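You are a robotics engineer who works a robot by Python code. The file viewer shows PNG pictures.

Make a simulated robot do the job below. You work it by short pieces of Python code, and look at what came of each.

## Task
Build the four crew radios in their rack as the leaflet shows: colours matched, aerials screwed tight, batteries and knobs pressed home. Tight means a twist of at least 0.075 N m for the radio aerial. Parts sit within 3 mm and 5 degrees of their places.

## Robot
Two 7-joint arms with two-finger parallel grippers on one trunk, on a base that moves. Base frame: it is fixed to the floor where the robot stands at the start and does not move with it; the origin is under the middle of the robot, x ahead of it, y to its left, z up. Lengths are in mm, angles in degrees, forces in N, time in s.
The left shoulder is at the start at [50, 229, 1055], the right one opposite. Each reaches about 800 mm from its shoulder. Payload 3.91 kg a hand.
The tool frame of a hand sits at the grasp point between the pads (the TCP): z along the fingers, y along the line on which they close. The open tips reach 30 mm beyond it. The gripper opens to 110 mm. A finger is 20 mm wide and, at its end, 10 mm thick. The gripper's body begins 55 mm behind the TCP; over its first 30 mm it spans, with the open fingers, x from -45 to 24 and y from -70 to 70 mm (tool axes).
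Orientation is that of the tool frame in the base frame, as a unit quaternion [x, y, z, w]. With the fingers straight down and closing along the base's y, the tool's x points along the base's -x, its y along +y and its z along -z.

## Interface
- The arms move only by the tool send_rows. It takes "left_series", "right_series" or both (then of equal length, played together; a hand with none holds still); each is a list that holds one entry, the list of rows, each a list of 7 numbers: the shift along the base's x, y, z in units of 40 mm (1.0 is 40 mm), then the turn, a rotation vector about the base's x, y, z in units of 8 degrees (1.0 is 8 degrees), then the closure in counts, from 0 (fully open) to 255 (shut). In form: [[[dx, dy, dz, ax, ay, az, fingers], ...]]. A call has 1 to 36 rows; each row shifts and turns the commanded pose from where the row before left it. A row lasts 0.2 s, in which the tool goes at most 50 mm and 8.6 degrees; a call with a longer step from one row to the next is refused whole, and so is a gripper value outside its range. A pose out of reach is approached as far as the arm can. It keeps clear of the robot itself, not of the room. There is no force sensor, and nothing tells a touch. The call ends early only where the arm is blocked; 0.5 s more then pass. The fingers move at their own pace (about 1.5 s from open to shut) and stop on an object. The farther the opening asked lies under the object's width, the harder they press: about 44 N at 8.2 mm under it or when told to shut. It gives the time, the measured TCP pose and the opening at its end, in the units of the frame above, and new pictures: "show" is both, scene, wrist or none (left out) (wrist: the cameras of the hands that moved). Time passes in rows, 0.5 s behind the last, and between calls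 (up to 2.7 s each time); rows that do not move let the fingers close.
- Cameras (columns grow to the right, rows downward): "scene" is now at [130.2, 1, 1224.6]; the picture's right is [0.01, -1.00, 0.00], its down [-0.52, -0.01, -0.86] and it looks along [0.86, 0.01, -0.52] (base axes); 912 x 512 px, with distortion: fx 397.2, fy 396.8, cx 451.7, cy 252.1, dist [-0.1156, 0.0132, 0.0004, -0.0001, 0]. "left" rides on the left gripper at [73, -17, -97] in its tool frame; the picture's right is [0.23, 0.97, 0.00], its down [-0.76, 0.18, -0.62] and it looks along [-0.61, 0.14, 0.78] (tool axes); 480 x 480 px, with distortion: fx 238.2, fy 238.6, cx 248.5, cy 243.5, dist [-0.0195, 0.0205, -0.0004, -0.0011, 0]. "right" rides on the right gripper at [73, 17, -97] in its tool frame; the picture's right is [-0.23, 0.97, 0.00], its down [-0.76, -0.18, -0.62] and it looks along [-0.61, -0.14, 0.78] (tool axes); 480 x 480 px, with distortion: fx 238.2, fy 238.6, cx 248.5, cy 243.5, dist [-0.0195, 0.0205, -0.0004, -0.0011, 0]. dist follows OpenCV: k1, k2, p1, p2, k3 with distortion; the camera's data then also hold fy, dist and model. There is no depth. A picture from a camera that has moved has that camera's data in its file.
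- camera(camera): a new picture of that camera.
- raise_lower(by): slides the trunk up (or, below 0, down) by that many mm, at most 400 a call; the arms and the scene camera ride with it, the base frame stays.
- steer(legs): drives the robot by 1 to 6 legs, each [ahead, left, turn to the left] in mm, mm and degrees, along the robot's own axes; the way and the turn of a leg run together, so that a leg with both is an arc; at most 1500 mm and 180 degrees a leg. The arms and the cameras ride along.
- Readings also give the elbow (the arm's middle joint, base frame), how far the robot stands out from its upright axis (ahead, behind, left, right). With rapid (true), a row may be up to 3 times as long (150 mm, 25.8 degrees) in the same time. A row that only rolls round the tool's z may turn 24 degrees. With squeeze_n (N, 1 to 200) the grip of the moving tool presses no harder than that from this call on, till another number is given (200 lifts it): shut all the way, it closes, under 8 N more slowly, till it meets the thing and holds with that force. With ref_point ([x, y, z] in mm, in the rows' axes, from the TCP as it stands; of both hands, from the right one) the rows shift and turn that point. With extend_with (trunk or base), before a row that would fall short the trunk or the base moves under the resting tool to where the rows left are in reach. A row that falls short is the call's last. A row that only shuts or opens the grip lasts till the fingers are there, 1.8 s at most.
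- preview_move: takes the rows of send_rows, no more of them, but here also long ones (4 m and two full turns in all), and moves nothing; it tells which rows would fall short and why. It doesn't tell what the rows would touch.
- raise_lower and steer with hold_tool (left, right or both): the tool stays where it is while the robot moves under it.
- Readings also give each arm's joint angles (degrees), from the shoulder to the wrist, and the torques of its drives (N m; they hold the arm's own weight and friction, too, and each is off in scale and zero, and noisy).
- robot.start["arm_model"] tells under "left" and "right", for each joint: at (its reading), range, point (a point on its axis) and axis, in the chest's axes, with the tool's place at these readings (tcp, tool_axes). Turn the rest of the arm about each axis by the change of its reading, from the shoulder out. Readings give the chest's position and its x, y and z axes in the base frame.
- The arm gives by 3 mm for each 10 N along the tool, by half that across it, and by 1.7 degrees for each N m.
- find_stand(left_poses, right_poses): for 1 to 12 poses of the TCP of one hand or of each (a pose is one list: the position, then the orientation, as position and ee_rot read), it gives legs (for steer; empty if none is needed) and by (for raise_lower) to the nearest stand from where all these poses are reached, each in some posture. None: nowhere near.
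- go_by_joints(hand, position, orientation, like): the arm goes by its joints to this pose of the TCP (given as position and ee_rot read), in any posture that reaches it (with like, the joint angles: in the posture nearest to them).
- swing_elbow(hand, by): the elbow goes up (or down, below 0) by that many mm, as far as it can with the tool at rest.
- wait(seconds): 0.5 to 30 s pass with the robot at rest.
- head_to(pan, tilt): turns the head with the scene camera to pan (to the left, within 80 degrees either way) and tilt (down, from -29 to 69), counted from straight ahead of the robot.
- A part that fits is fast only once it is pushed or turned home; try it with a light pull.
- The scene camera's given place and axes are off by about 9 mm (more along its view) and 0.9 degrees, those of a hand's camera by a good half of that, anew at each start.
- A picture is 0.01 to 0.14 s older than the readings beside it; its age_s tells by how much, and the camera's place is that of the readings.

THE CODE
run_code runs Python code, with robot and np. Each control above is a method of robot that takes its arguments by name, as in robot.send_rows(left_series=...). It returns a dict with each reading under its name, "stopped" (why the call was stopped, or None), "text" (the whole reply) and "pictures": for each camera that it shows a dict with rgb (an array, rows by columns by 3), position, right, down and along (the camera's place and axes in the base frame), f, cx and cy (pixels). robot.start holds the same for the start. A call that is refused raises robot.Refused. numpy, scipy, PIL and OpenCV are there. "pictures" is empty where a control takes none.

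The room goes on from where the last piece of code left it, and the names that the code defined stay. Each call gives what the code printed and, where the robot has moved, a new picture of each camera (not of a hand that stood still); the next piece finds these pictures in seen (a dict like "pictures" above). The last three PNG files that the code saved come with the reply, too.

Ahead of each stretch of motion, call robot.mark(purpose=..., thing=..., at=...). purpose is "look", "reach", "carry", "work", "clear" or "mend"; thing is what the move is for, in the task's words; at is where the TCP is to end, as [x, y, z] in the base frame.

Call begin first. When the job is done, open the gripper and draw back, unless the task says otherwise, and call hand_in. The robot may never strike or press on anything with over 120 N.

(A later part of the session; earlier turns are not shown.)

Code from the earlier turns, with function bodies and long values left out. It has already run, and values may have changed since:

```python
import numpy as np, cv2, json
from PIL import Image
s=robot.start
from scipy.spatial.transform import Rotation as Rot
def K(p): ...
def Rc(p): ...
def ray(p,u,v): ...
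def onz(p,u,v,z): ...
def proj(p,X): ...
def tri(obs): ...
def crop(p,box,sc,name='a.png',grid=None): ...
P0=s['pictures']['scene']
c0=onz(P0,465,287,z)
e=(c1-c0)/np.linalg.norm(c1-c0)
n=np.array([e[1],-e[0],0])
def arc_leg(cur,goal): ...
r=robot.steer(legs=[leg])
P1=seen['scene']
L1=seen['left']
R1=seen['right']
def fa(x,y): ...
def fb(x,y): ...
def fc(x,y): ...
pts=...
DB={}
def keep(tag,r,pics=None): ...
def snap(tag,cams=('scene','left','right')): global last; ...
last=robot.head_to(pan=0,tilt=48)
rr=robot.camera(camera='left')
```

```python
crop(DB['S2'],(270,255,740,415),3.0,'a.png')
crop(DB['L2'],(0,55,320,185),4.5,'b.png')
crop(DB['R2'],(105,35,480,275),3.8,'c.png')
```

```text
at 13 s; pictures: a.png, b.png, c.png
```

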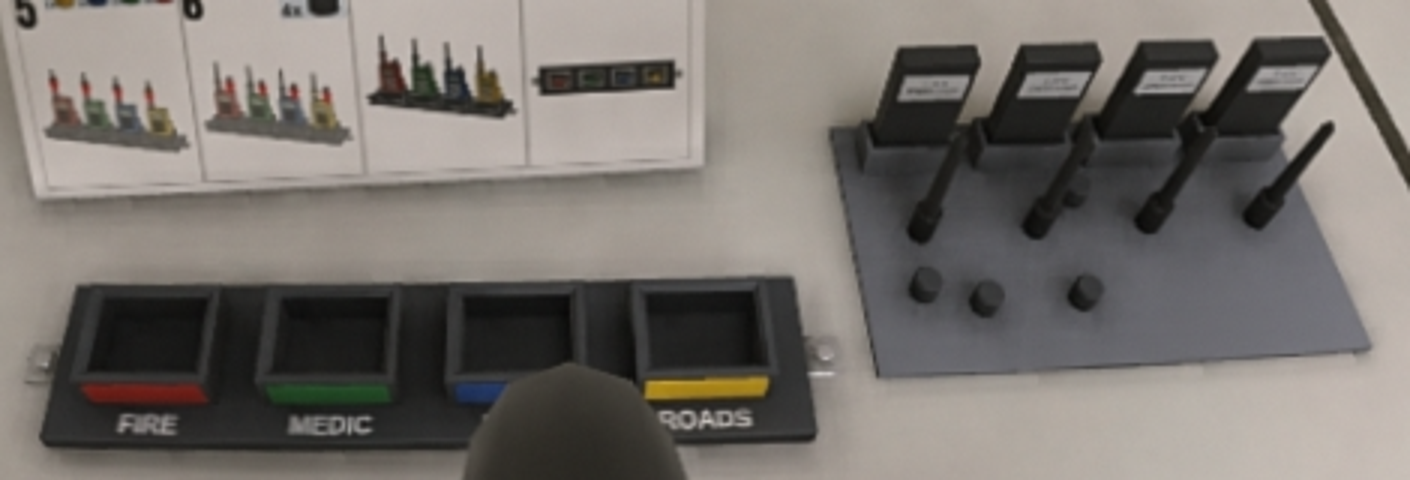

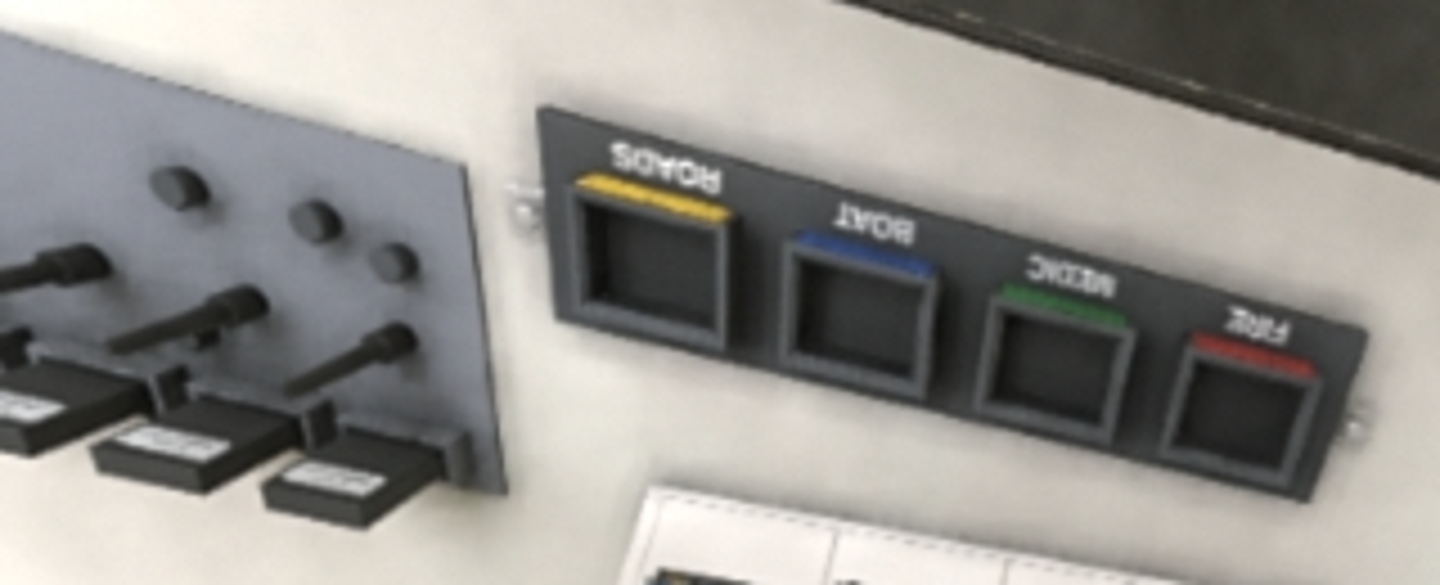

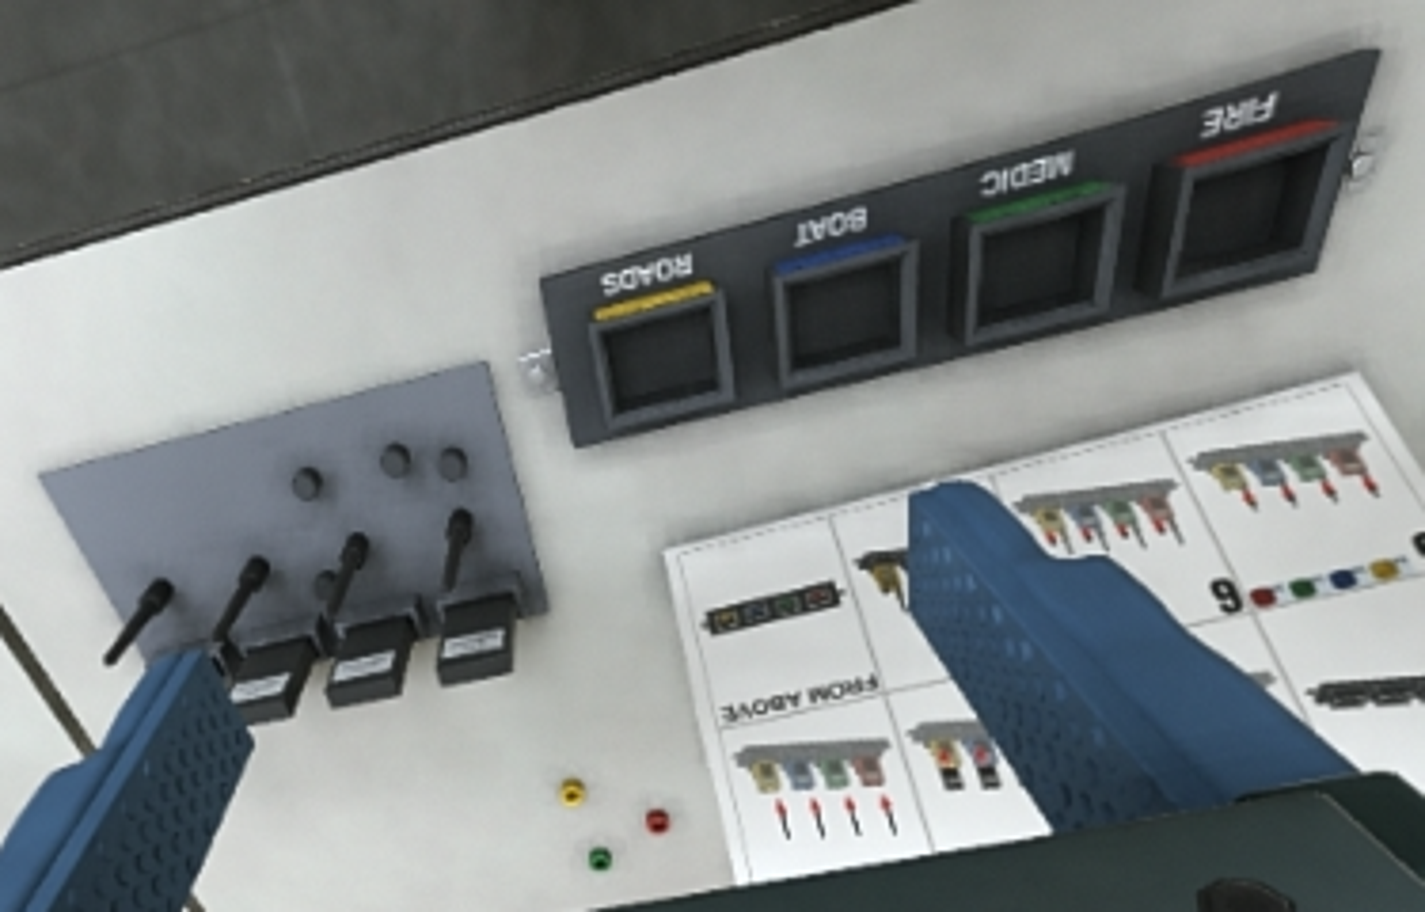

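```python
from scipy.optimize import least_squares
def F(x0,y0,sc): return lambda x,y:(x0+x/sc-.5,y0+y/sc-.5)
OBS={}
def add(view,f,d):
    for k,xy in d.items(): OBS.setdefault(k,{})[view]=f(*xy)
add('L1',fa,dict(plateFR=(81,87),plateBR=(141,333),plateFL=(1131,354),plateBL=(1053,532),yelTR=(128,180),yelTL=(322,227),bluTR=(417,251),bluTL=(592,292),screwR=(90,210),screwL=(1109,452),matBL=(118,519),leafBL=(1081,640),leafBR=(283,513),ROADS=(256,157),BOAT=(524,224),MEDIC=(770,285),FIRE=(998,342),iR=(884,855),iG=(924,860),iB=(963,865),iY=(1002,870),iK=(695,816)))
add('R1',fb,dict(plateFR=(677,153),plateBR=(722,352),yelTR=(751,214),yelTL=(913,175),bluTR=(997,154),bluTL=(1182,112),screwR=(675,266),matFL=(610,249),matFR=(61,378),matBL=(691,522),leafBR=(829,458),ROADS=(821,148),BOAT=(1070,88),lab1=(595,600),lab2=(461,620)))
add('S1',fc,dict(plateFR=(1358,353),plateBR=(1294,105),plateFL=(52,338),plateBL=(160,102),yelTR=(1275,250),yelTL=(1065,256),bluTR=(955,259),bluTL=(742,258),screwR=(1356,225),screwL=(86,215),ROADS=(1168,331),BOAT=(848,337),MEDIC=(532,333),FIRE=(229,320)))
add('S1',F(570,280,5),dict(matFL=(218,878),matFR=(1297,768),matBL=(42,359),lab1=(274,216),lab2=(528,208),lab4=(992,188)))
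add('S1',F(225,150,4.5),dict(leafBL=(55,1012),leafBR=(1351,973),leafTR=(1326,28),iR=(329,601),iG=(267,603),iB=(207,605),iY=(147,607),iK=(626,614),ringR=(1364,553)))
add('S2',F(245,135,4.6),dict(leafBL=(169,856),leafBR=(1195,804),leafTR=(1197,50),leafTL=(35,112),iR=(365,542),iG=(314,544),iB=(263,547),iY=(213,549),iK=(610,546),ringR=(1227,400),ringG=(1327,355),ringY=(1370,465)))
add('S2',F(270,255,3),dict(plateFR=(817,432),plateBR=(793,277),plateFL=(40,437),plateBL=(77,285),yelTR=(770,377),yelTL=(645,381),screwR=(825,352),screwL=(42,359),MEDIC=(330,425),FIRE=(147,424),matFL=(877,376),matFR=(1371,349),matBL=(830,128),lab1=(933,88),lab2=(1051,85),lab3=(1167,83),lab4=(1279,79)))
add('L2',F(0,55,4.5),dict(plateFR=(537,110),plateBR=(556,318),plateFL=(1368,333),plateBL=(1308,502),yelTR=(575,184),yelTL=(720,222),screwR=(526,208),screwL=(1353,426),ROADS=(666,168),BOAT=(874,222),MEDIC=(1072,275),FIRE=(1258,323),matFL=(466,166),matBL=(507,494),lab1=(334,478),lab2=(173,443),leafBR=(648,485)))
add('L2',F(130,150,5.5),dict(leafBL=(924,229),leafTL=(908,814),iR=(712,425),iG=(752,431),iB=(794,438),iY=(834,444),iK=(513,378)))
add('R2',F(105,35,3.8),dict(plateFR=(540,279),plateBR=(575,448),plateFL=(1381,50),plateBL=(1314,272),yelTR=(595,320),yelTL=(714,291),screwR=(537,372),screwL=(1362,163),ROADS=(647,274),BOAT=(831,226),MEDIC=(1028,173),FIRE=(1240,115),matFL=(487,362),matFR=(38,474),matBL=(549,611),lab1=(472,645),lab2=(363,668),leafBR=(663,549),leafBL=(1357,372),iR=(1263,597),iG=(1303,588),iB=(1343,579),iY=(1384,570),ringR=(657,822),ringG=(600,859),ringY=(572,792)))
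add('S0',F(290,60,5),dict(matFL=(464,747),matFR=(896,940),ringR=(874,535),ringG=(970,541),leafTR=(714,130),leafTL=(282,90),leafBR=(563,627),leafBL=(162,497),lab1=(698,540),lab2=(797,570),lab3=(904,604),lab4=(1023,642),yelTR=(357,657),yelTL=(284,628)))
CAL={c:np.zeros(6) for c in('scene','left','right')}
def cor(p,cal=None,dv=None):
    c=(cal or CAL)[p['cam']].copy()
    if dv is not None: c=c+dv
    R0=Rc(p); R=R0@Rot.from_rotvec(np.radians(c[3:])).as_matrix()
    q=dict(p); q['position']=np.array(p['position'])+R0@c[:3]; q['right'],q['down'],q['along']=R.T
    return q
def V(name): return cor(DB[name])
def fproj(p,R,o,X):
    c=(X-o)@R; x=c[:,0]/c[:,2]; y=c[:,1]/c[:,2]; k1,k2,p1,p2,k3=p['dist']; r2=x*x+y*y
    f=1+k1*r2+k2*r2*r2
    return np.c_[p['f']*(x*f+2*p1*x*y+p2*(r2+2*x*x))+p['cx'],p['fy']*(y*f+p1*(r2+2*y*y)+2*p2*x*y)+p['cy']]
PT={}
def BA(OBS,sig=0.5,sp=0.4,sr=0.05,verbose=True):
    global CAL,DV
    names=[k for k in OBS if len(OBS[k])>1]; views=sorted({v for k in names for v in OBS[k]}); cams=list(CAL)
    X0=np.array([tri([(V(v),*uv) for v,uv in OBS[k].items()])[0] for k in names])
    idx={v:[i for i,k in enumerate(names) if v in OBS[k]] for v in views}
    uv={v:np.array([OBS[names[i]][v] for i in idx[v]]) for v in views}
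    R0={v:Rc(DB[v]) for v in views}
    pri=np.r_[[4,4,7,.55,.55,.55],[2.5,2.5,4,.32,.32,.32],[2.5,2.5,4,.32,.32,.32]]
    nv=len(views)
    def res(x,split=False):
        cal=x[:18].reshape(3,6); dv=x[18:18+6*nv].reshape(nv,6); X=x[18+6*nv:].reshape(-1,3); out=[]
        for j,v in enumerate(views):
            p=DB[v]; c=cal[cams.index(p['cam'])]+dv[j]
            R=R0[v]@Rot.from_rotvec(np.radians(c[3:])).as_matrix(); o=np.array(p['position'])+R0[v]@c[:3]
            out.append((fproj(p,R,o,X[idx[v]])-uv[v]))
        if split: return out
        e_=np.concatenate([o.ravel() for o in out])/sig
        e_=np.sign(e_)*np.sqrt(2*4*(np.sqrt(1+e_**2/4)-1))
        return np.r_[e_,x[:18]/pri,(dv/np.r_[[sp]*3,[sr]*3]).ravel()]
    x0=np.r_[np.concatenate([CAL[c] for c in cams]),np.zeros(6*nv),X0.ravel()]
    so=least_squares(res,x0,x_scale='jac',max_nfev=40)
    cov=np.linalg.pinv(so.jac.T@so.jac); sd=np.sqrt(np.diag(cov))
    for i,c in enumerate(cams):
        CAL[c]=so.x[6*i:6*i+6]; print(c,CAL[c],'+-',sd[6*i:6*i+6])
    DV={v:so.x[18+6*j:24+6*j] for j,v in enumerate(views)}
    for v,o in zip(views,res(so.x,True)):
        if verbose: print(v,len(o),'rms',np.sqrt((o**2).mean()).round(2),DV[v],[(names[idx[v][i]],o[i].round(1)) for i in range(len(o)) if np.linalg.norm(o[i])>3*sig])
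    for k,X in zip(names,so.x[18+6*nv:].reshape(-1,3)): PT[k]=X
    return names
names=BA(OBS)
for k in names: print(k,PT[k],round((PT[k]-c0)@n,1),round((PT[k]-c0)@e,1))
```

```text
scene [-0.32  5.32  2.67 -0.37  0.08  1.25] +- [1.85 1.72 2.07 0.1  0.1  0.12]
left [  1.05  -2.63 -10.49  -0.1    0.04  -0.05] +- [1.81 1.69 2.02 0.15 0.14 0.12]
right [ 1.32  3.86  4.29 -0.08 -0.26  0.23] +- [1.7  1.63 1.96 0.14 0.12 0.12]
L1 22 rms 0.26 [-0.09 -0.28 -0.11  0.03 -0.01 -0.03] []
L2 24 rms 0.28 [ 0.12  0.21  0.01 -0.04  0.01  0.03] []
R1 15 rms 0.38 [-0.13  0.41 -0.01 -0.04 -0.04  0.02] []
R2 26 rms 0.23 [ 0.16 -0.31  0.05  0.04  0.03 -0.01] []
S0 14 rms 0.21 [-0.    0.05  0.01 -0.    0.01  0.01] []
S1 29 rms 0.22 [ 0.    0.12  0.02 -0.02 -0.01  0.03] []
S2 29 rms 0.23 [-0.   -0.12 -0.02  0.02  0.01 -0.03] []
plateFR [1069.64  242.05  790.54] 50.5 391.3
plateBR [1136.87  178.99  792.33] 142.6 388.2
plateFL [1354.59  546.4   791.69] 64.4 808.0
plateBL [1422.2   483.11  792.37] 157.0 804.9
yelTR [1102.42  246.74  817.85] 72.1 416.5
yelTL [1147.14  294.45  817.52] 74.3 481.8
bluTR [1170.72  318.28  815.  ] 76.3 515.3
bluTL [1215.32  367.26  817.94] 77.6 581.5
screwR [1095.49  200.61  785.8 ] 97.2 377.2
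screwL [1396.71  522.16  787.87] 112.1 817.5
matBL [1189.42   73.06  780.97] 251.9 343.1
leafBL [1501.63  471.64  782.7 ] 224.3 848.6
leafBR [1226.95  153.6   783.77] 227.1 428.4
ROADS [1116.42  278.73  792.97] 61.5 449.7
BOAT [1184.65  351.66  792.96] 64.8 549.6
MEDIC [1252.66  424.79  793.4 ] 67.8 649.4
FIRE [1320.77  497.6   793.69] 71.1 749.0
iR [1482.69  352.96  898.6 ] 288.2 746.8
iG [1495.21  368.15  899.01] 287.6 766.5
iB [1508.52  383.04  898.61] 287.8 786.5
iY [1521.5   397.97  898.55] 287.8 806.3
iK [1419.73  283.97  891.9 ] 286.3 653.5
matFL [1066.78  187.93  779.93] 84.0 348.7
matFR [862.71 -29.46 780.73] 73.6 50.7
lab1 [1138.3    64.12  865.49] 219.3 302.7
lab2 [1089.35   11.99  865.24] 216.9 231.2
lab4 [991.34 -92.8  864.38] 212.1 87.8
leafTR [1338.87   57.14 1044.14] 374.9 429.5
ringR [1370.72  -35.71  785.41] 460.0 380.7
leafTL [1612.33  373.66 1043.48] 372.1 847.8
ringG [1356.58  -96.9   785.23] 489.6 325.3
ringY [1291.96  -46.69  789.91] 407.9 320.5
lab3 [1040.82  -39.43  864.3 ] 214.2 160.6
at 13 s; pictures: none, as the robot has not moved
```

```python
d=PT['FIRE']-PT['ROADS']; HD=np.degrees(np.arctan2(d[1],d[0]))-90; print(HD)
RW=Rot.from_euler('z',HD,degrees=True); OW=np.array([912.8,580.1,0])
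def toW(X): return RW.inv().apply(np.array(X,float)-OW)
def toB(X): return RW.apply(np.array(X,float))+OW
for k in names: print(k,toW(PT[k]).round(1),end='; ')
def tool2base(p,X): return Rot.from_quat(p['quat']).apply(X)+p['tcp']
ims=[]
for v,boxes in (('L2',[(115,170,185,240),(305,205,375,275)]),('R2',[(120,190,190,260),(330,145,400,215)])):
    p=V(v); g=p['gap']/2
    for b in boxes:
        im=crop(p,b,7,None)
        for sy in(-1,1):
            for X in([10,sy*g,30],[-10,sy*g,30],[10,sy*(g+10),30],[-10,sy*(g+10),30],[10,sy*g,0],[-10,sy*g,0]):
                u=proj(p,tool2base(p,X))[0]; cv2.circle(im,(int((u[0]-b[0]+.5)*7),int((u[1]-b[1]+.5)*7)),3,(255,0,0),-1)
        ims.append(im)
Image.fromarray(np.vstack([np.hstack(ims[:2]),np.hstack(ims[2:])])).save('a.png')
```

```text
-43.03464875663569
plateFR [ 345.3 -140.1  790.5]; plateBR [ 437.5 -140.3  792.3]; plateFL [345.9 276.9 791.7]; plateBL [438.5 276.7 792.4]; yelTR [ 366.1 -114.3  817.8]; yelTL [366.2 -48.9 817.5]; bluTR [367.2 -15.4 815. ]; bluTL [366.4  50.9 817.9]; screwR [ 392.5 -152.7  785.8]; screwL [393.2 287.9 787.9]; matBL [ 548.2 -181.8  781. ]; leafBL [504.4 322.6 782.7]; leafBR [520.7 -97.4 783.8]; ROADS [354.5 -81.3 793. ]; BOAT [354.6  18.5 793. ]; MEDIC [354.4 118.4 793.4]; FIRE [354.5 218.1 793.7]; iR [571.6 222.9 898.6]; iG [570.4 242.5 899. ]; iB [569.9 262.5 898.6]; iY [569.2 282.3 898.5]; iK [572.6 129.5 891.9]; matFL [ 380.2 -181.6  779.9]; matFR [ 379.4 -479.7  780.7]; lab1 [ 517.  -223.3  865.5]; lab2 [ 516.8 -294.8  865.2]; lab4 [ 516.6 -438.3  864.4]; leafTR [ 668.3  -91.5 1044.1]; ringR [ 755.  -137.6  785.4]; leafTL [ 652.2  326.5 1043.5]; ringG [ 786.4 -192.   785.2]; ringY [ 704.9 -199.4  789.9]; lab3 [ 516.4 -365.5  864.3];
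at 13 s; pictures: a.png
```

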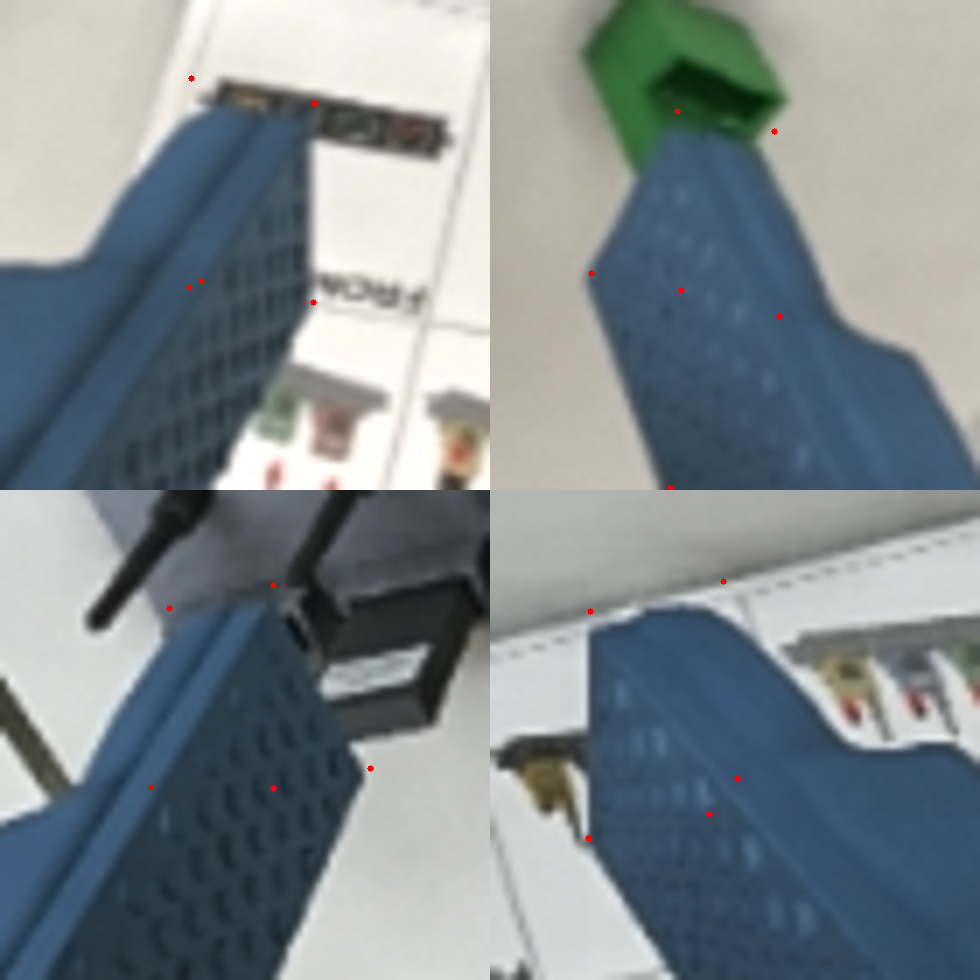

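```python
ZT=779
def W(v,u,vv,z): return toW(onz(V(v),u,vv,z))
print('edge',W('S2',55,434,ZT),W('S2',793,427,ZT),'back',W('S2',660,169,ZT),W('S2',201,176,ZT))
f=F(290,60,5)
for nm,xy in dict(red1=(778,487),red2=(816,497),red3=(870,484),yel1=(666,430),yel2=(703,437),yel3=(740,429),gr1=(122,466),gr2=(162,457)).items(): print(nm,W('S0',*f(*xy),ZT))
f=F(170,240,8)
for nm,xy in dict(g1=(356,573),g2=(550,609),g3=(627,476)).items(): print(nm,W('S2',*f(*xy),ZT))
crop(DB['S0'],(405,100,505,180),12,'a.png')
crop(DB['S0'],(295,105,345,165),12,'b.png')
print(W('R1',225,15,60),W('L1',268,22,60))
```

```text
edge [269.84 690.32 779.  ] [ 269.97 -559.8   779.  ] back [ 957.33 -569.7   779.  ] [972.93 690.52 779.  ]
red1 [800.57  -6.37 779.  ]
red2 [801.32 -42.23 779.  ]
red3 [847.26 -51.8  779.  ]
yel1 [848.01 158.73 779.  ]
yel2 [852.84 122.8  779.  ]
yel3 [885.87 115.78 779.  ]
gr1 [529.57 426.36 779.  ]
gr2 [561.37 420.87 779.  ]
g1 [528.03 470.81 779.  ]
g2 [517.59 415.52 779.  ]
g3 [556.9  408.22 779.  ]
[ 144.46 -167.49   60.  ] [143.51 164.43  60.  ]
at 13 s; pictures: a.png, b.png
```

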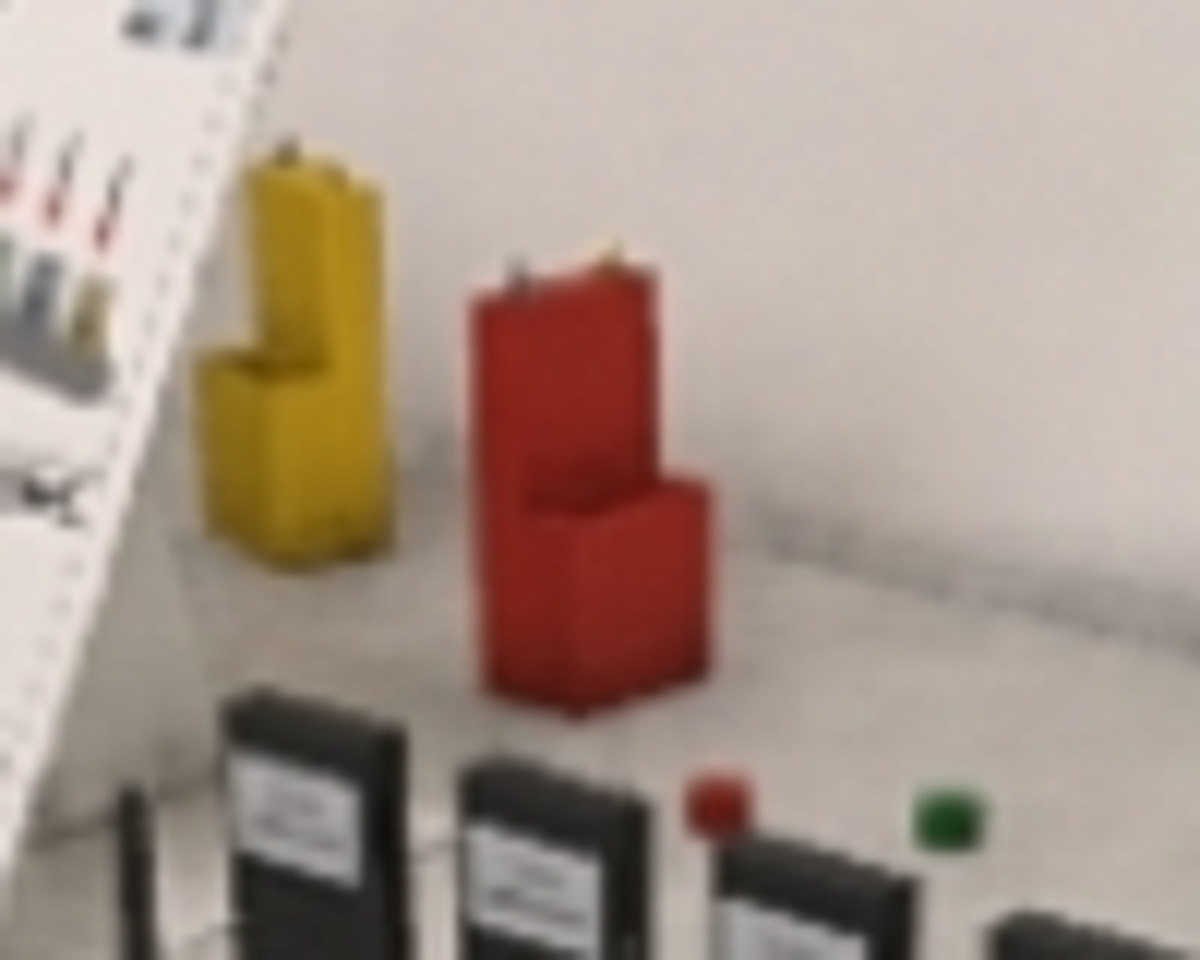

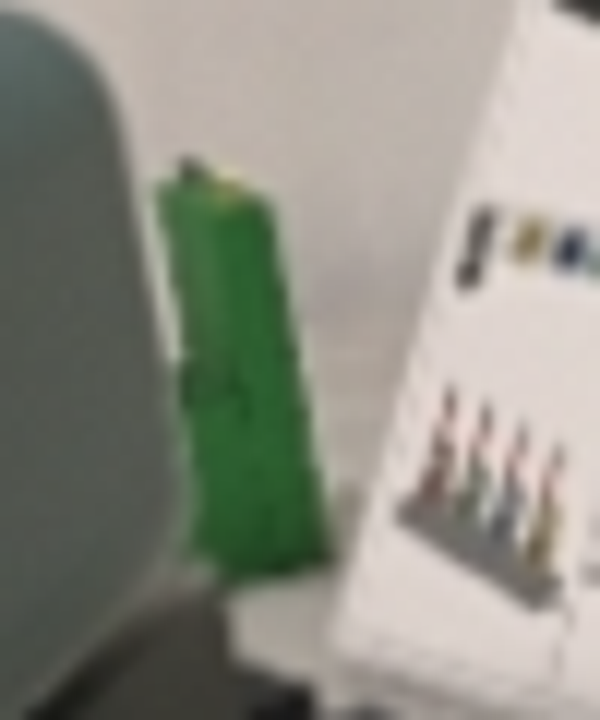

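```python
RD=Rot.from_quat([0,1,0,0])
def oriW(yaw=0,tilt=0,tdir=0):
    # tool down, turned by yaw about z; then fingers leaned by tilt toward azimuth tdir (table axes)
    ax=np.array([np.sin(np.radians(tdir)),-np.cos(np.radians(tdir)),0])
    return Rot.from_rotvec(ax*np.radians(tilt))*Rot.from_euler('z',yaw,degrees=True)*RD
def poseB(p,R): return [float(v) for v in list(toB(p))+list((RW*R).as_quat())]
print(oriW(0,30,0).apply([0,0,1]))
for t in (0,15,30,45,60):
    try:
        rr=robot.find_stand(left_poses=[poseB([875,145,880],oriW(0,t,0))]); print(t,rr['text'])
    except Exception as ex: print(t,ex)
for t in (0,15,30):
    try:
        rr=robot.find_stand(right_poses=[poseB([826,-20,880],oriW(0,t,0))]); print('red',t,rr['text'])
    except Exception as ex: print(t,ex)
```

```text
[ 0.5   0.   -0.87]
0 legs: [[75.0, 150.0, 0.0], [0.0, 0.0, -90.0]]
by: -200.0
15 legs: [[75.0, 150.0, 0.0], [0.0, 0.0, -90.0]]
by: -200.0
30 legs: [[75.0, 150.0, 0.0], [0.0, 0.0, -90.0]]
by: -200.0
45 legs: [[75.0, 0.0, 0.0], [0.0, 0.0, -30.0]]
by: -200.0
60 legs: [[75.0, 0.0, 0.0], [0.0, 0.0, -30.0]]
by: -200.0
red 0 legs: [[75.0, -75.0, 0.0], [0.0, 0.0, 90.0]]
by: -200.0
red 15 legs: [[75.0, 0.0, 0.0], [0.0, 0.0, 90.0]]
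by: -200.0
red 30 legs: [[75.0, 75.0, 0.0], [0.0, 0.0, 30.0]]
by: -200.0
at 13 s; pictures: scene
```

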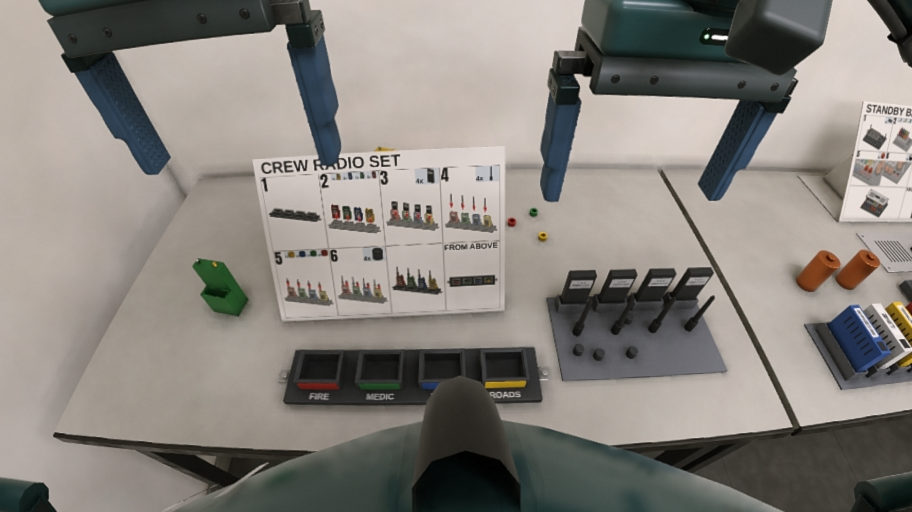

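```python
from scipy.spatial.transform import Slerp
AM=robot.start['arm_model']
def fk(h,q):
    m=AM[h]; R=np.eye(3); t=np.zeros(3); pts=[]; axs=[]
    for i in range(7):
        p=np.array(m['point'][i]); a=np.array(m['axis'][i]); a=a/np.linalg.norm(a)
        pts.append(R@p+t); axs.append(R@a)
        Ri=Rot.from_rotvec(a*np.radians(q[i]-m['at'][i])).as_matrix()
        t=t+R@(p-Ri@p); R=R@Ri
    return R@np.array(m['tcp'])+t, R@np.array(m['tool_axes']).T, np.array(pts), np.array(axs)
def chestW(r=None):
    r=r or last
    return toW(r['chest position']), r['robot x, y, heading'][2]-HD
def ik(h,pW,RWt,q0,chest=None,wq=0.02,qref=None):
    cp,ch=chest or chestW(); Rch=Rot.from_euler('z',ch,degrees=True)
    p=Rch.inv().apply(np.array(pW,float)-cp); R=(Rch.inv()*RWt)
    lo,hi=np.array(AM[h]['range']).T; q0=np.clip(np.array(q0,float),lo+1e-3,hi-1e-3); qr=q0 if qref is None else np.array(qref)
    def res(q):
        t,M,_,_=fk(h,q); return np.r_[t-p,np.degrees((Rot.from_matrix(M)*R.inv()).as_rotvec())*3,wq*(q-qr)]
    so=least_squares(res,q0,bounds=(lo,hi),max_nfev=60)
    t,M,pts,_=fk(h,so.x)
    return so.x,np.linalg.norm(so.fun[:6]),Rch.apply(pts)+cp
def cur(h,r=None):
    r=r or last
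    return toW(r[h+'_position']),RW.inv()*Rot.from_quat(r[h+'_ee_rot'])
def ypr(R):
    M=(R*RD.inv()); z=R.apply([0,0,1]); tilt=np.degrees(np.arccos(np.clip(-z[2],-1,1))); td=np.degrees(np.arctan2(z[1],z[0]))
    Y=oriW(0,tilt,td)*RD.inv(); yaw=(Y.inv()*M).as_euler('zyx',degrees=True)[0]
    return np.array([yaw,tilt,td])
def st(r=None):
    r=r or last
    for h in('left','right'):
        p,R=cur(h,r); print(h,p,'yaw,tilt,dir',ypr(R),'gap',r[h+'_finger_gap'],'q',r[h+'_joint angles'],'tq',r[h+'_joint torques'],'elb',toW(r[h+'_elbow']).round())
    print('chest',chestW(r),'t',r['time'],'stopped',r['stopped'],{k:r[k] for k in r if k not in s and k!='pictures'})
st()
for h in('left','right'):
    t,M,pts,_=fk(h,last[h+'_joint angles']); print(np.linalg.norm(pts[3]-pts[1]),np.linalg.norm(pts[5]-pts[3]),max(np.linalg.norm(fk(h,[90,30,0,a,0,0,0])[2][5]-pts[1]) for a in range(2,40)))
def rowW(dp,dr,g): return [float(v) for v in list(RW.apply(dp)/40)+list(RW.apply(dr)/8)+[g]]
rr=robot.preview_move(left_series=[[rowW([217,300,-300],[0,0,-100],0)]]); print(rr)
rr=robot.preview_move(left_series=[[rowW([217,300,-300],[0,0,80],0)]]); print(rr)
```

```text
left [ 321.26  135.22 1299.9 ] yaw,tilt,dir [  0.22   0.11 -68.37] gap 110.1 q [105.8, 37.4, -63.9, 115.1, -61.0, 115.1, -92.6] tq [8.78, -0.5, 2.57, -1.61, -0.05, -0.17, -0.12] elb [ 291.  400. 1353.]
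right [ 325.09 -130.3  1263.1 ] yaw,tilt,dir [0.22 0.   0.  ] gap 110.0 q [97.4, 36.0, -61.1, 118.8, -66.9, 115.3, -90.4] tq [10.88, -0.4, 5.07, -2.14, 0.05, 0.05, -0.08] elb [ 306. -399. 1317.]
chest (array([  -1.86,   -2.55, 1275.2 ]), np.float64(0.1346487566356913)) t 12.8 stopped None {}
310.6618901025373 300.7479509489633 611.4081956789236
310.619002828119 300.6777862510305 611.2865398076584
{'stopped': None, 'text': 'left hand would fall short: row 1 (row 1: joint 7 at its end (1 is at the shoulder); short by 264.0 mm and 56.0 degrees; another posture of the arm reaches the last pose; with extend_with the robot looks for a place from which the rows are in reach)', 'left hand would fall short': 'row 1 (row 1: joint 7 at its end (1 is at the shoulder); short by 264.0 mm and 56.0 degrees; another posture of the arm reaches the last pose; with extend_with the robot looks for a place from which the rows are in reach)', 'pictures': {}}
{'stopped': None, 'text': 'every row is in reach', 'every row is in reach': '', 'pictures': {}}
at 13 s; pictures: scene
```

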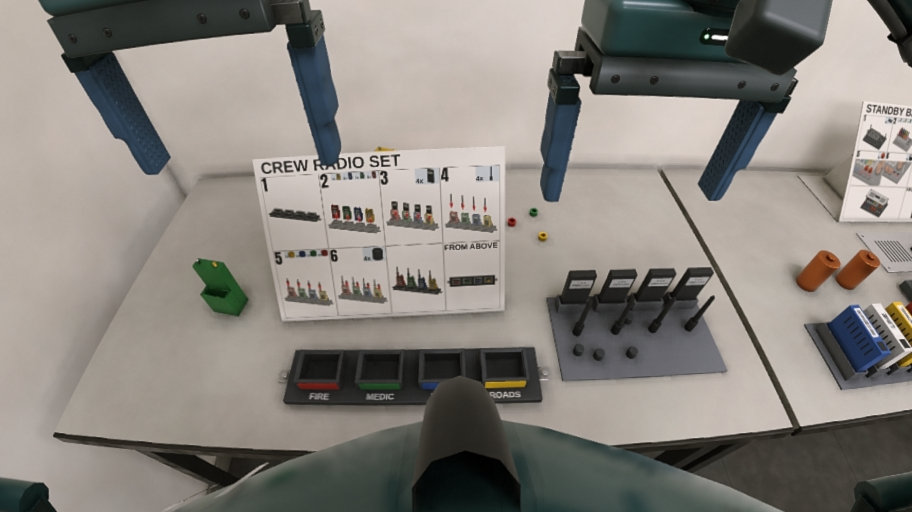

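```python
add('L2',F(115,170,7),dict(fLmp=(310,112),fLmm=(314,300)))
FING=[('L2',F(115,170,7)(310,112),(1,-1)),('L2',F(115,170,7)(314,300),(-1,-1)),('L2',F(305,205,7)(180,128),(1,1)),('L2',F(305,205,7)(96,281),(-1,1)),
      ('R2',F(120,190,7)(272,108),(1,-1)),('R2',F(120,190,7)(365,282),(-1,-1)),('R2',F(330,145,7)(100,142),(1,1)),('R2',F(330,145,7)(99,348),(-1,1))]
OBS.pop('fLmp');OBS.pop('fLmm')
def body_edges(w=56,t=22,d=42,h=115,hp=60):
    # origin: middle of the slab's foot; +x toward the pocket (back), y to the left as seen from the front
    E=[]
    def box(x0,x1,y0,y1,z0,z1):
        for y in(y0,y1):
            for z in(z0,z1): E.append(((x0,y,z),(x1,y,z)))
        for x in(x0,x1):
            for z in(z0,z1): E.append(((x,y0,z),(x,y1,z)))
            for y in(y0,y1): E.append(((x,y,z0),(x,y,z1)))
    box(-t/2,t/2,-w/2,w/2,0,h); box(t/2,d-t/2,-w/2,w/2,0,hp)
    return np.array(E,float)
f=F(170,240,8); f2=F(130,150,5.5)
def bp(par,k):
    x,y,a,w,t,d,h,hp=par
    L=dict(pbL=(d-t/2,w/2,0),pbR=(d-t/2,-w/2,0),fbL=(-t/2,w/2,0),ftL=(-t/2,w/2,h),ftR=(-t/2,-w/2,h),btR=(t/2,-w/2,h),ptR=(d-t/2,-w/2,hp),ptL=(d-t/2,w/2,hp),jR=(t/2,-w/2,hp),jL=(t/2,w/2,hp))[k]
    return toB(Rot.from_euler('z',a,degrees=True).apply(L)+[x,y,ZT])
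ob=[('S2','pbR',f(356,573)),('S2','pbL',f(550,609)),('S2','fbL',f(627,476)),('S2','ftL',f(430,178)),('S2','ftR',f(226,146)),('S2','btR',f(178,208)),('S2','ptR',f(243,436)),('S2','jR',f(291,362)),('S2','jL',f(487,402)),
    ('L2','pbL',f2(1078,286)),('L2','fbL',f2(1035,345)),('L2','pbR',f2(1162,316)),('L2','ptR',f2(1197,380)),
    ('S0','ftL',F(295,105,12)(272,200)),('S0','fbL',F(295,105,12)(333,560))]
so=least_squares(lambda par:np.concatenate([proj(V(v),bp(par,k))[0]-uv for v,k,uv in ob]),[548,442,170,56,22,42,115,60]); print(so.x,so.fun.round(1))
crop(DB['S1'],(125,280,215,375),9,'a.png')
```

```text
[552.27 436.73 169.09  55.27  19.59  40.77 116.22  59.29] [ 0.3  0.4 -0.1  0.4  0.2  0.1 -0.4 -0.1 -0.1  0.  -0.1  0.4  0.2 -0.   0.2  0.3  0.2 -0.5  0.2 -0.2  0.1 -0.   0.2  1.2  0.2  0.3  0.3  0.2  0.4  0.6]
at 13 s; pictures: a.png
```

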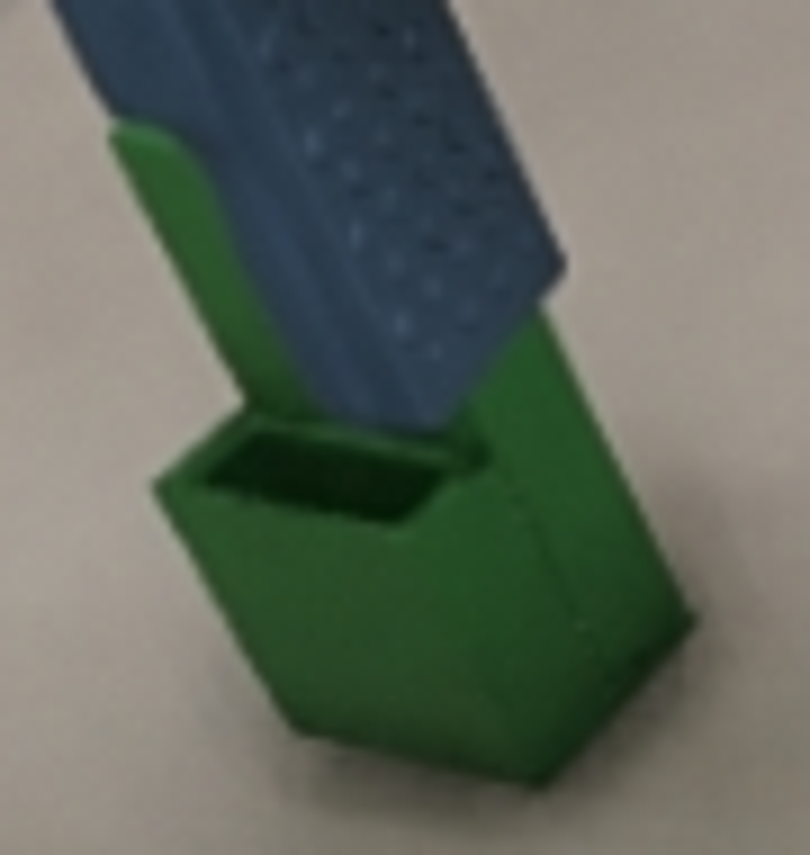

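```python
from scipy.interpolate import PchipInterpolator
YAW={'left':0.0,'right':0.0}; GRIP={'left':0.0,'right':0.0}
def cnt(gap): return float(np.clip(255*(1-gap/110.),0,255))
def state(h):
    p,R=cur(h); y,t,d=ypr(R); y=y+360*np.round((YAW[h]-y)/360)
    return np.r_[p,y,t*np.cos(np.radians(d)),t*np.sin(np.radians(d))]
def S2R(v): return oriW(v[3],np.hypot(v[4],v[5]),np.degrees(np.arctan2(v[5],v[4])))
def full(w,prev):
    w=list(w); return np.array(w+list(prev[len(w):]) if len(w)<4 else w+[0,0][:6-len(w)],float)
def plan(h,wps,gap=None,v=42,va=8.0,blend=40,n=None,s0=None,gspan=(0,.6),ease=True):
    # wps: (x,y,z[,yaw[,tiltx,tilty]]) in table axes; corners are rounded by 'blend' mm
    P=[state(h) if s0 is None else np.array(s0,float)]
    for w in wps: P.append(full(w,P[-1]))
    P=np.array(P); dense=[P[0]]
    for i in range(1,len(P)-1):
        b=blend[i-1] if hasattr(blend,'__len__') else blend
        l0=max(np.linalg.norm((P[i]-P[i-1])[:3]),1e-6); l1=max(np.linalg.norm((P[i+1]-P[i])[:3]),1e-6)
        a=P[i]+(P[i-1]-P[i])*min(.5,b/l0); c=P[i]+(P[i+1]-P[i])*min(.5,b/l1)
        for t in np.linspace(0,1,15): dense.append((1-t)**2*a+2*t*(1-t)*P[i]+t*t*c)
    dense.append(P[-1]); D=np.array(dense); dd=np.diff(D,axis=0)
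    cost=np.maximum(np.linalg.norm(dd[:,:3],axis=1)/v,np.linalg.norm(dd[:,3:],axis=1)/va)+1e-9
    c=np.r_[0,np.cumsum(cost)]
    N=n or max(1,int(np.ceil(c[-1]+(2 if ease and c[-1]>1.5 else 0))))
    w=np.ones(N)
    if ease and N>=4: w[0]=w[-1]=.33; w[1]=w[-2]=.72
    u=np.r_[0,np.cumsum(w)]/w.sum()*c[-1]
    Q=np.array([np.interp(u,c,D[:,k]) for k in range(6)]).T
    g0=GRIP[h]; g1=g0 if gap is None else cnt(gap); rows=[]
    for i in range(N):
        dr=np.degrees((S2R(Q[i+1])*S2R(Q[i]).inv()).as_rotvec())
        fr=1 if gspan[1]<=0 else np.clip(((i+1)/N-gspan[0])/(gspan[1]-gspan[0]),0,1)
        rows.append(rowW((Q[i+1]-Q[i])[:3],dr,float(g0+(g1-g0)*fr)))
    return rows,Q
TAG=[2]
def send(rowsd,show=None,**kw):
    global last
    N=max(len(v) for v in rowsd.values())
    for h in rowsd: rowsd[h]=list(rowsd[h])+[[0,0,0,0,0,0,rowsd[h][-1][6]]]*(N-len(rowsd[h]))
    for i in range(0,N,36):
        a={h+'_series':[rw[i:i+36]] for h,rw in rowsd.items()}
        last=robot.send_rows(**a,**kw)
        for h,rw in rowsd.items():
            GRIP[h]=rw[i:i+36][-1][6]; YAW[h]+=8*sum(x[5] for x in rw[i:i+36])
        extra={k:last[k] for k in last if k not in s and k!='pictures'}
        if last['stopped'] or any('short' in k for k in extra): print('!!',last['stopped'],extra); return False
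    return True
def prev(rowsd):
    out=[]
    for h,rw in rowsd.items():
        rw=np.array(rw)
        if len(rw)>36:
            k=int(np.ceil(len(rw)/36)); m=[]
            for i in range(0,len(rw),k):
                R=Rot.identity()
                for x in rw[i:i+k]: R=Rot.from_rotvec(np.radians(x[3:6]*8))*R
                m.append(np.r_[rw[i:i+k,:3].sum(0),np.degrees(R.as_rotvec())/8,rw[i,6]])
            rw=np.array(m)
        out.append(robot.preview_move(**{h+'_series':[rw.tolist()]})['text'])
    return out
def pics(cams=('scene','left','right')):
    TAG[0]+=1; snap(TAG[0],cams); print('pictures',TAG[0]); return TAG[0]
def mark(purpose,thing,pW): robot.mark(purpose=purpose,thing=thing,at=[round(float(x),1) for x in toB(pW[:3])])
def go(h,wps,gap=None,check=True,kw={},**k):
    rows,Q=plan(h,wps,gap,**k)
    if check:
        t=prev({h:rows})[0]
        if 'every row' not in t: print('NOT SENT',t); return False
    ok=send({h:rows},**kw); print(h,len(rows),'rows; at',state(h),'err',state(h)-Q[-1],'gap',last[h+'_finger_gap'],'q',last[h+'_joint angles']); return ok
mark('reach','green radio body',[552,437,890])
go('left',[(552.3,436.7,1040,160),(552.3,436.7,950,169.1)],gap=88,blend=70)
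st(); pics(('scene','left'))
```

```text
left 24 rows; at [552.38 437.61 948.9  169.19  -0.14   0.08] err [ 0.08  0.91 -1.1   0.09 -0.14  0.08] gap 88.3 q [79.0, 46.9, -99.1, 52.0, -85.3, 71.9, -6.2]
left [552.38 437.61 948.9 ] yaw,tilt,dir [169.19   0.16 151.11] gap 88.3 q [79.0, 46.9, -99.1, 52.0, -85.3, 71.9, -6.2] tq [12.49, 2.79, 2.9, -0.25, -0.13, -0.28, -0.2] elb [ 267.  441. 1231.]
right [ 324.9  -129.66 1264.6 ] yaw,tilt,dir [0.22 0.   0.  ] gap 110.0 q [97.2, 36.0, -61.2, 119.0, -67.1, 115.2, -90.4] tq [10.68, -0.6, 4.88, -2.27, 0.02, 0.04, -0.05] elb [ 308. -398. 1316.]
chest (array([  -2.62,   -2.17, 1277.5 ]), np.float64(0.1346487566356913)) t 18.0 stopped None {"left joints allow a turn about the tool's z of": [160.0, -180.0]}
pictures 3
at 18 s; pictures: scene, left
```

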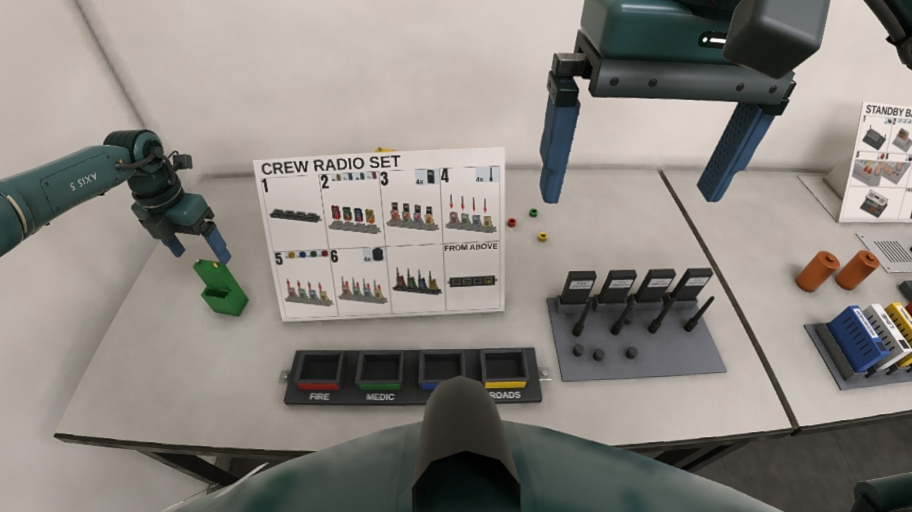

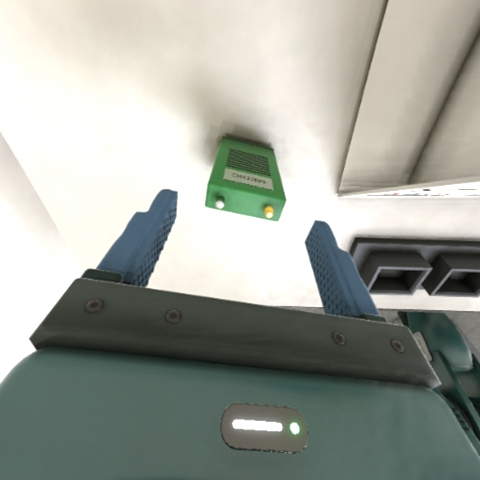

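```python
def overlay(view,E,box,sc,name='a.png',col=(255,0,255),pts=None,im=None,gamma=None):
    p=V(view) if isinstance(view,str) else view
    if im is None:
        im=crop(p,box,sc,None)
        if gamma: im=(255*(im/255.)**gamma).astype(np.uint8)
    for a,b in E:
        u=proj(p,toB(np.linspace(a,b,9))); u=((u-box[:2]+.5)*sc*16).astype(np.int32)
        cv2.polylines(im,[u],False,col,1,cv2.LINE_AA,4)
    if pts is not None:
        for u in proj(p,toB(pts)): cv2.circle(im,tuple(int(x) for x in (u-box[:2]+.5)*sc),2,(255,0,0),-1)
    if name: Image.fromarray(im).save(name)
    return im
def place(E,x,y,z,a): 
    E=np.array(E,float); return (Rot.from_euler('z',a,degrees=True).apply(E.reshape(-1,3))+[x,y,z]).reshape(E.shape)
BE=body_edges(56,20,41,116,59)
overlay('L3',place(BE,552.3,436.7,ZT,169.1),(185,115,305,235),9)
crop(DB['L3'],(185,115,305,235),9,'b.png')
```

```text
at 18 s; pictures: a.png, b.png
```

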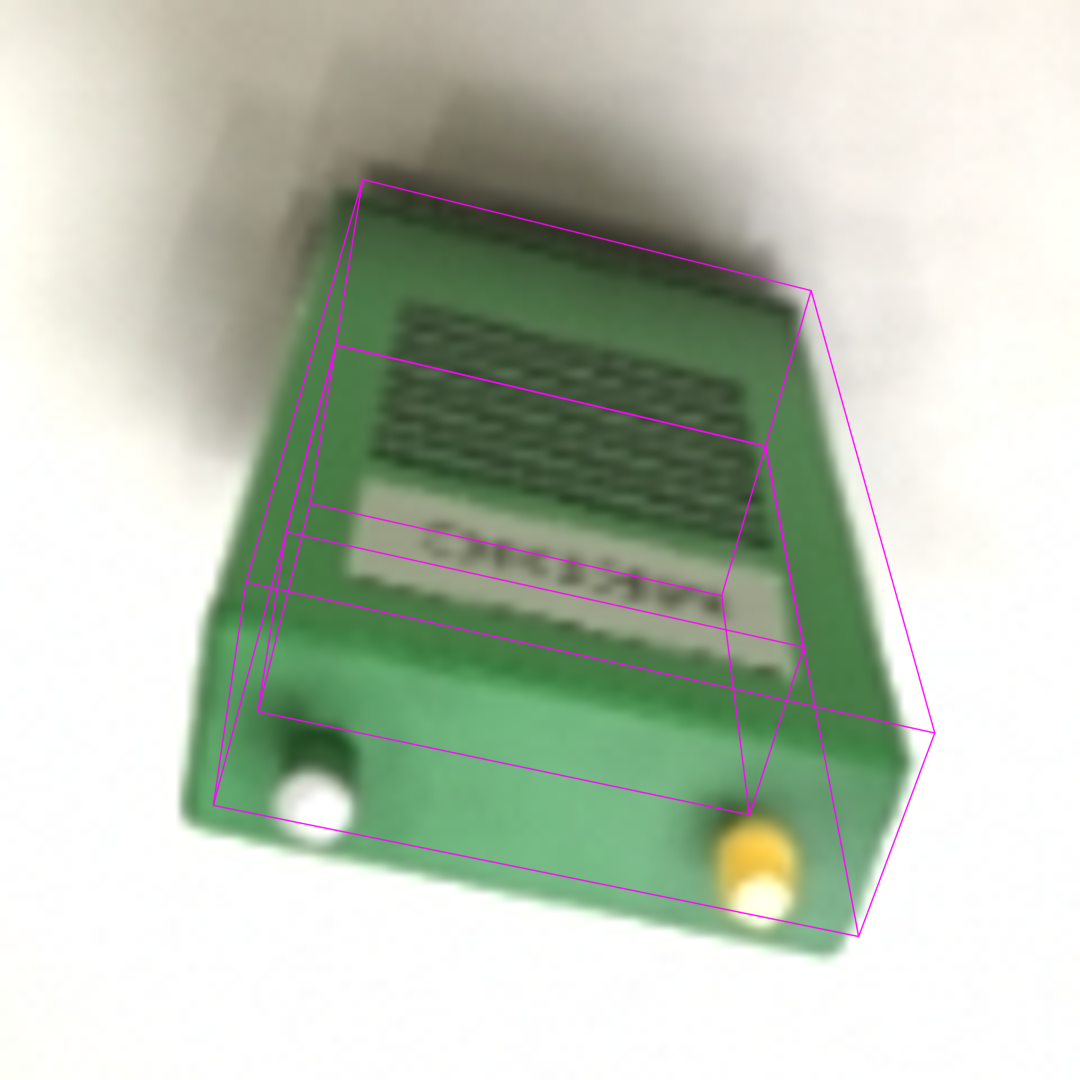

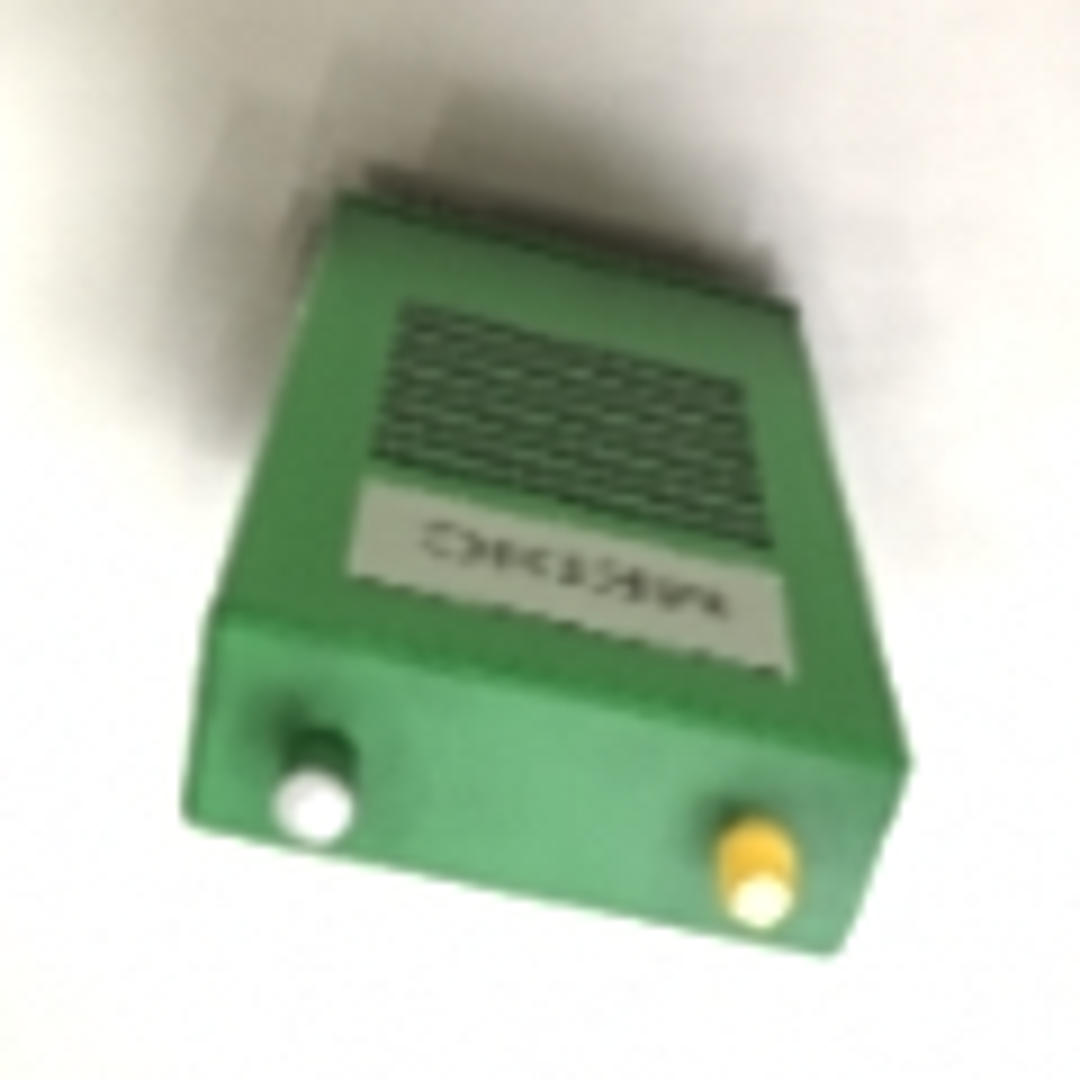

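```python
def gam(im,g=.5): return (255*(im/255.)**g).astype(np.uint8)
def stretch(im,lo,hi): return (np.clip((im.astype(float)-lo)/(hi-lo),0,1)**.8*255).astype(np.uint8)
a=stretch(crop(DB['R1'],(250,120,340,205),8,None),5,130); b=stretch(crop(DB['S1'],(490,395,580,480),8,None),5,100)
Image.fromarray(np.hstack([a,b])).save('a.png')
Image.fromarray(stretch(crop(DB['L3'],(340,225,480,310),8,None),5,170)).save('b.png')
```

```text
at 18 s; pictures: a.png, b.png
```

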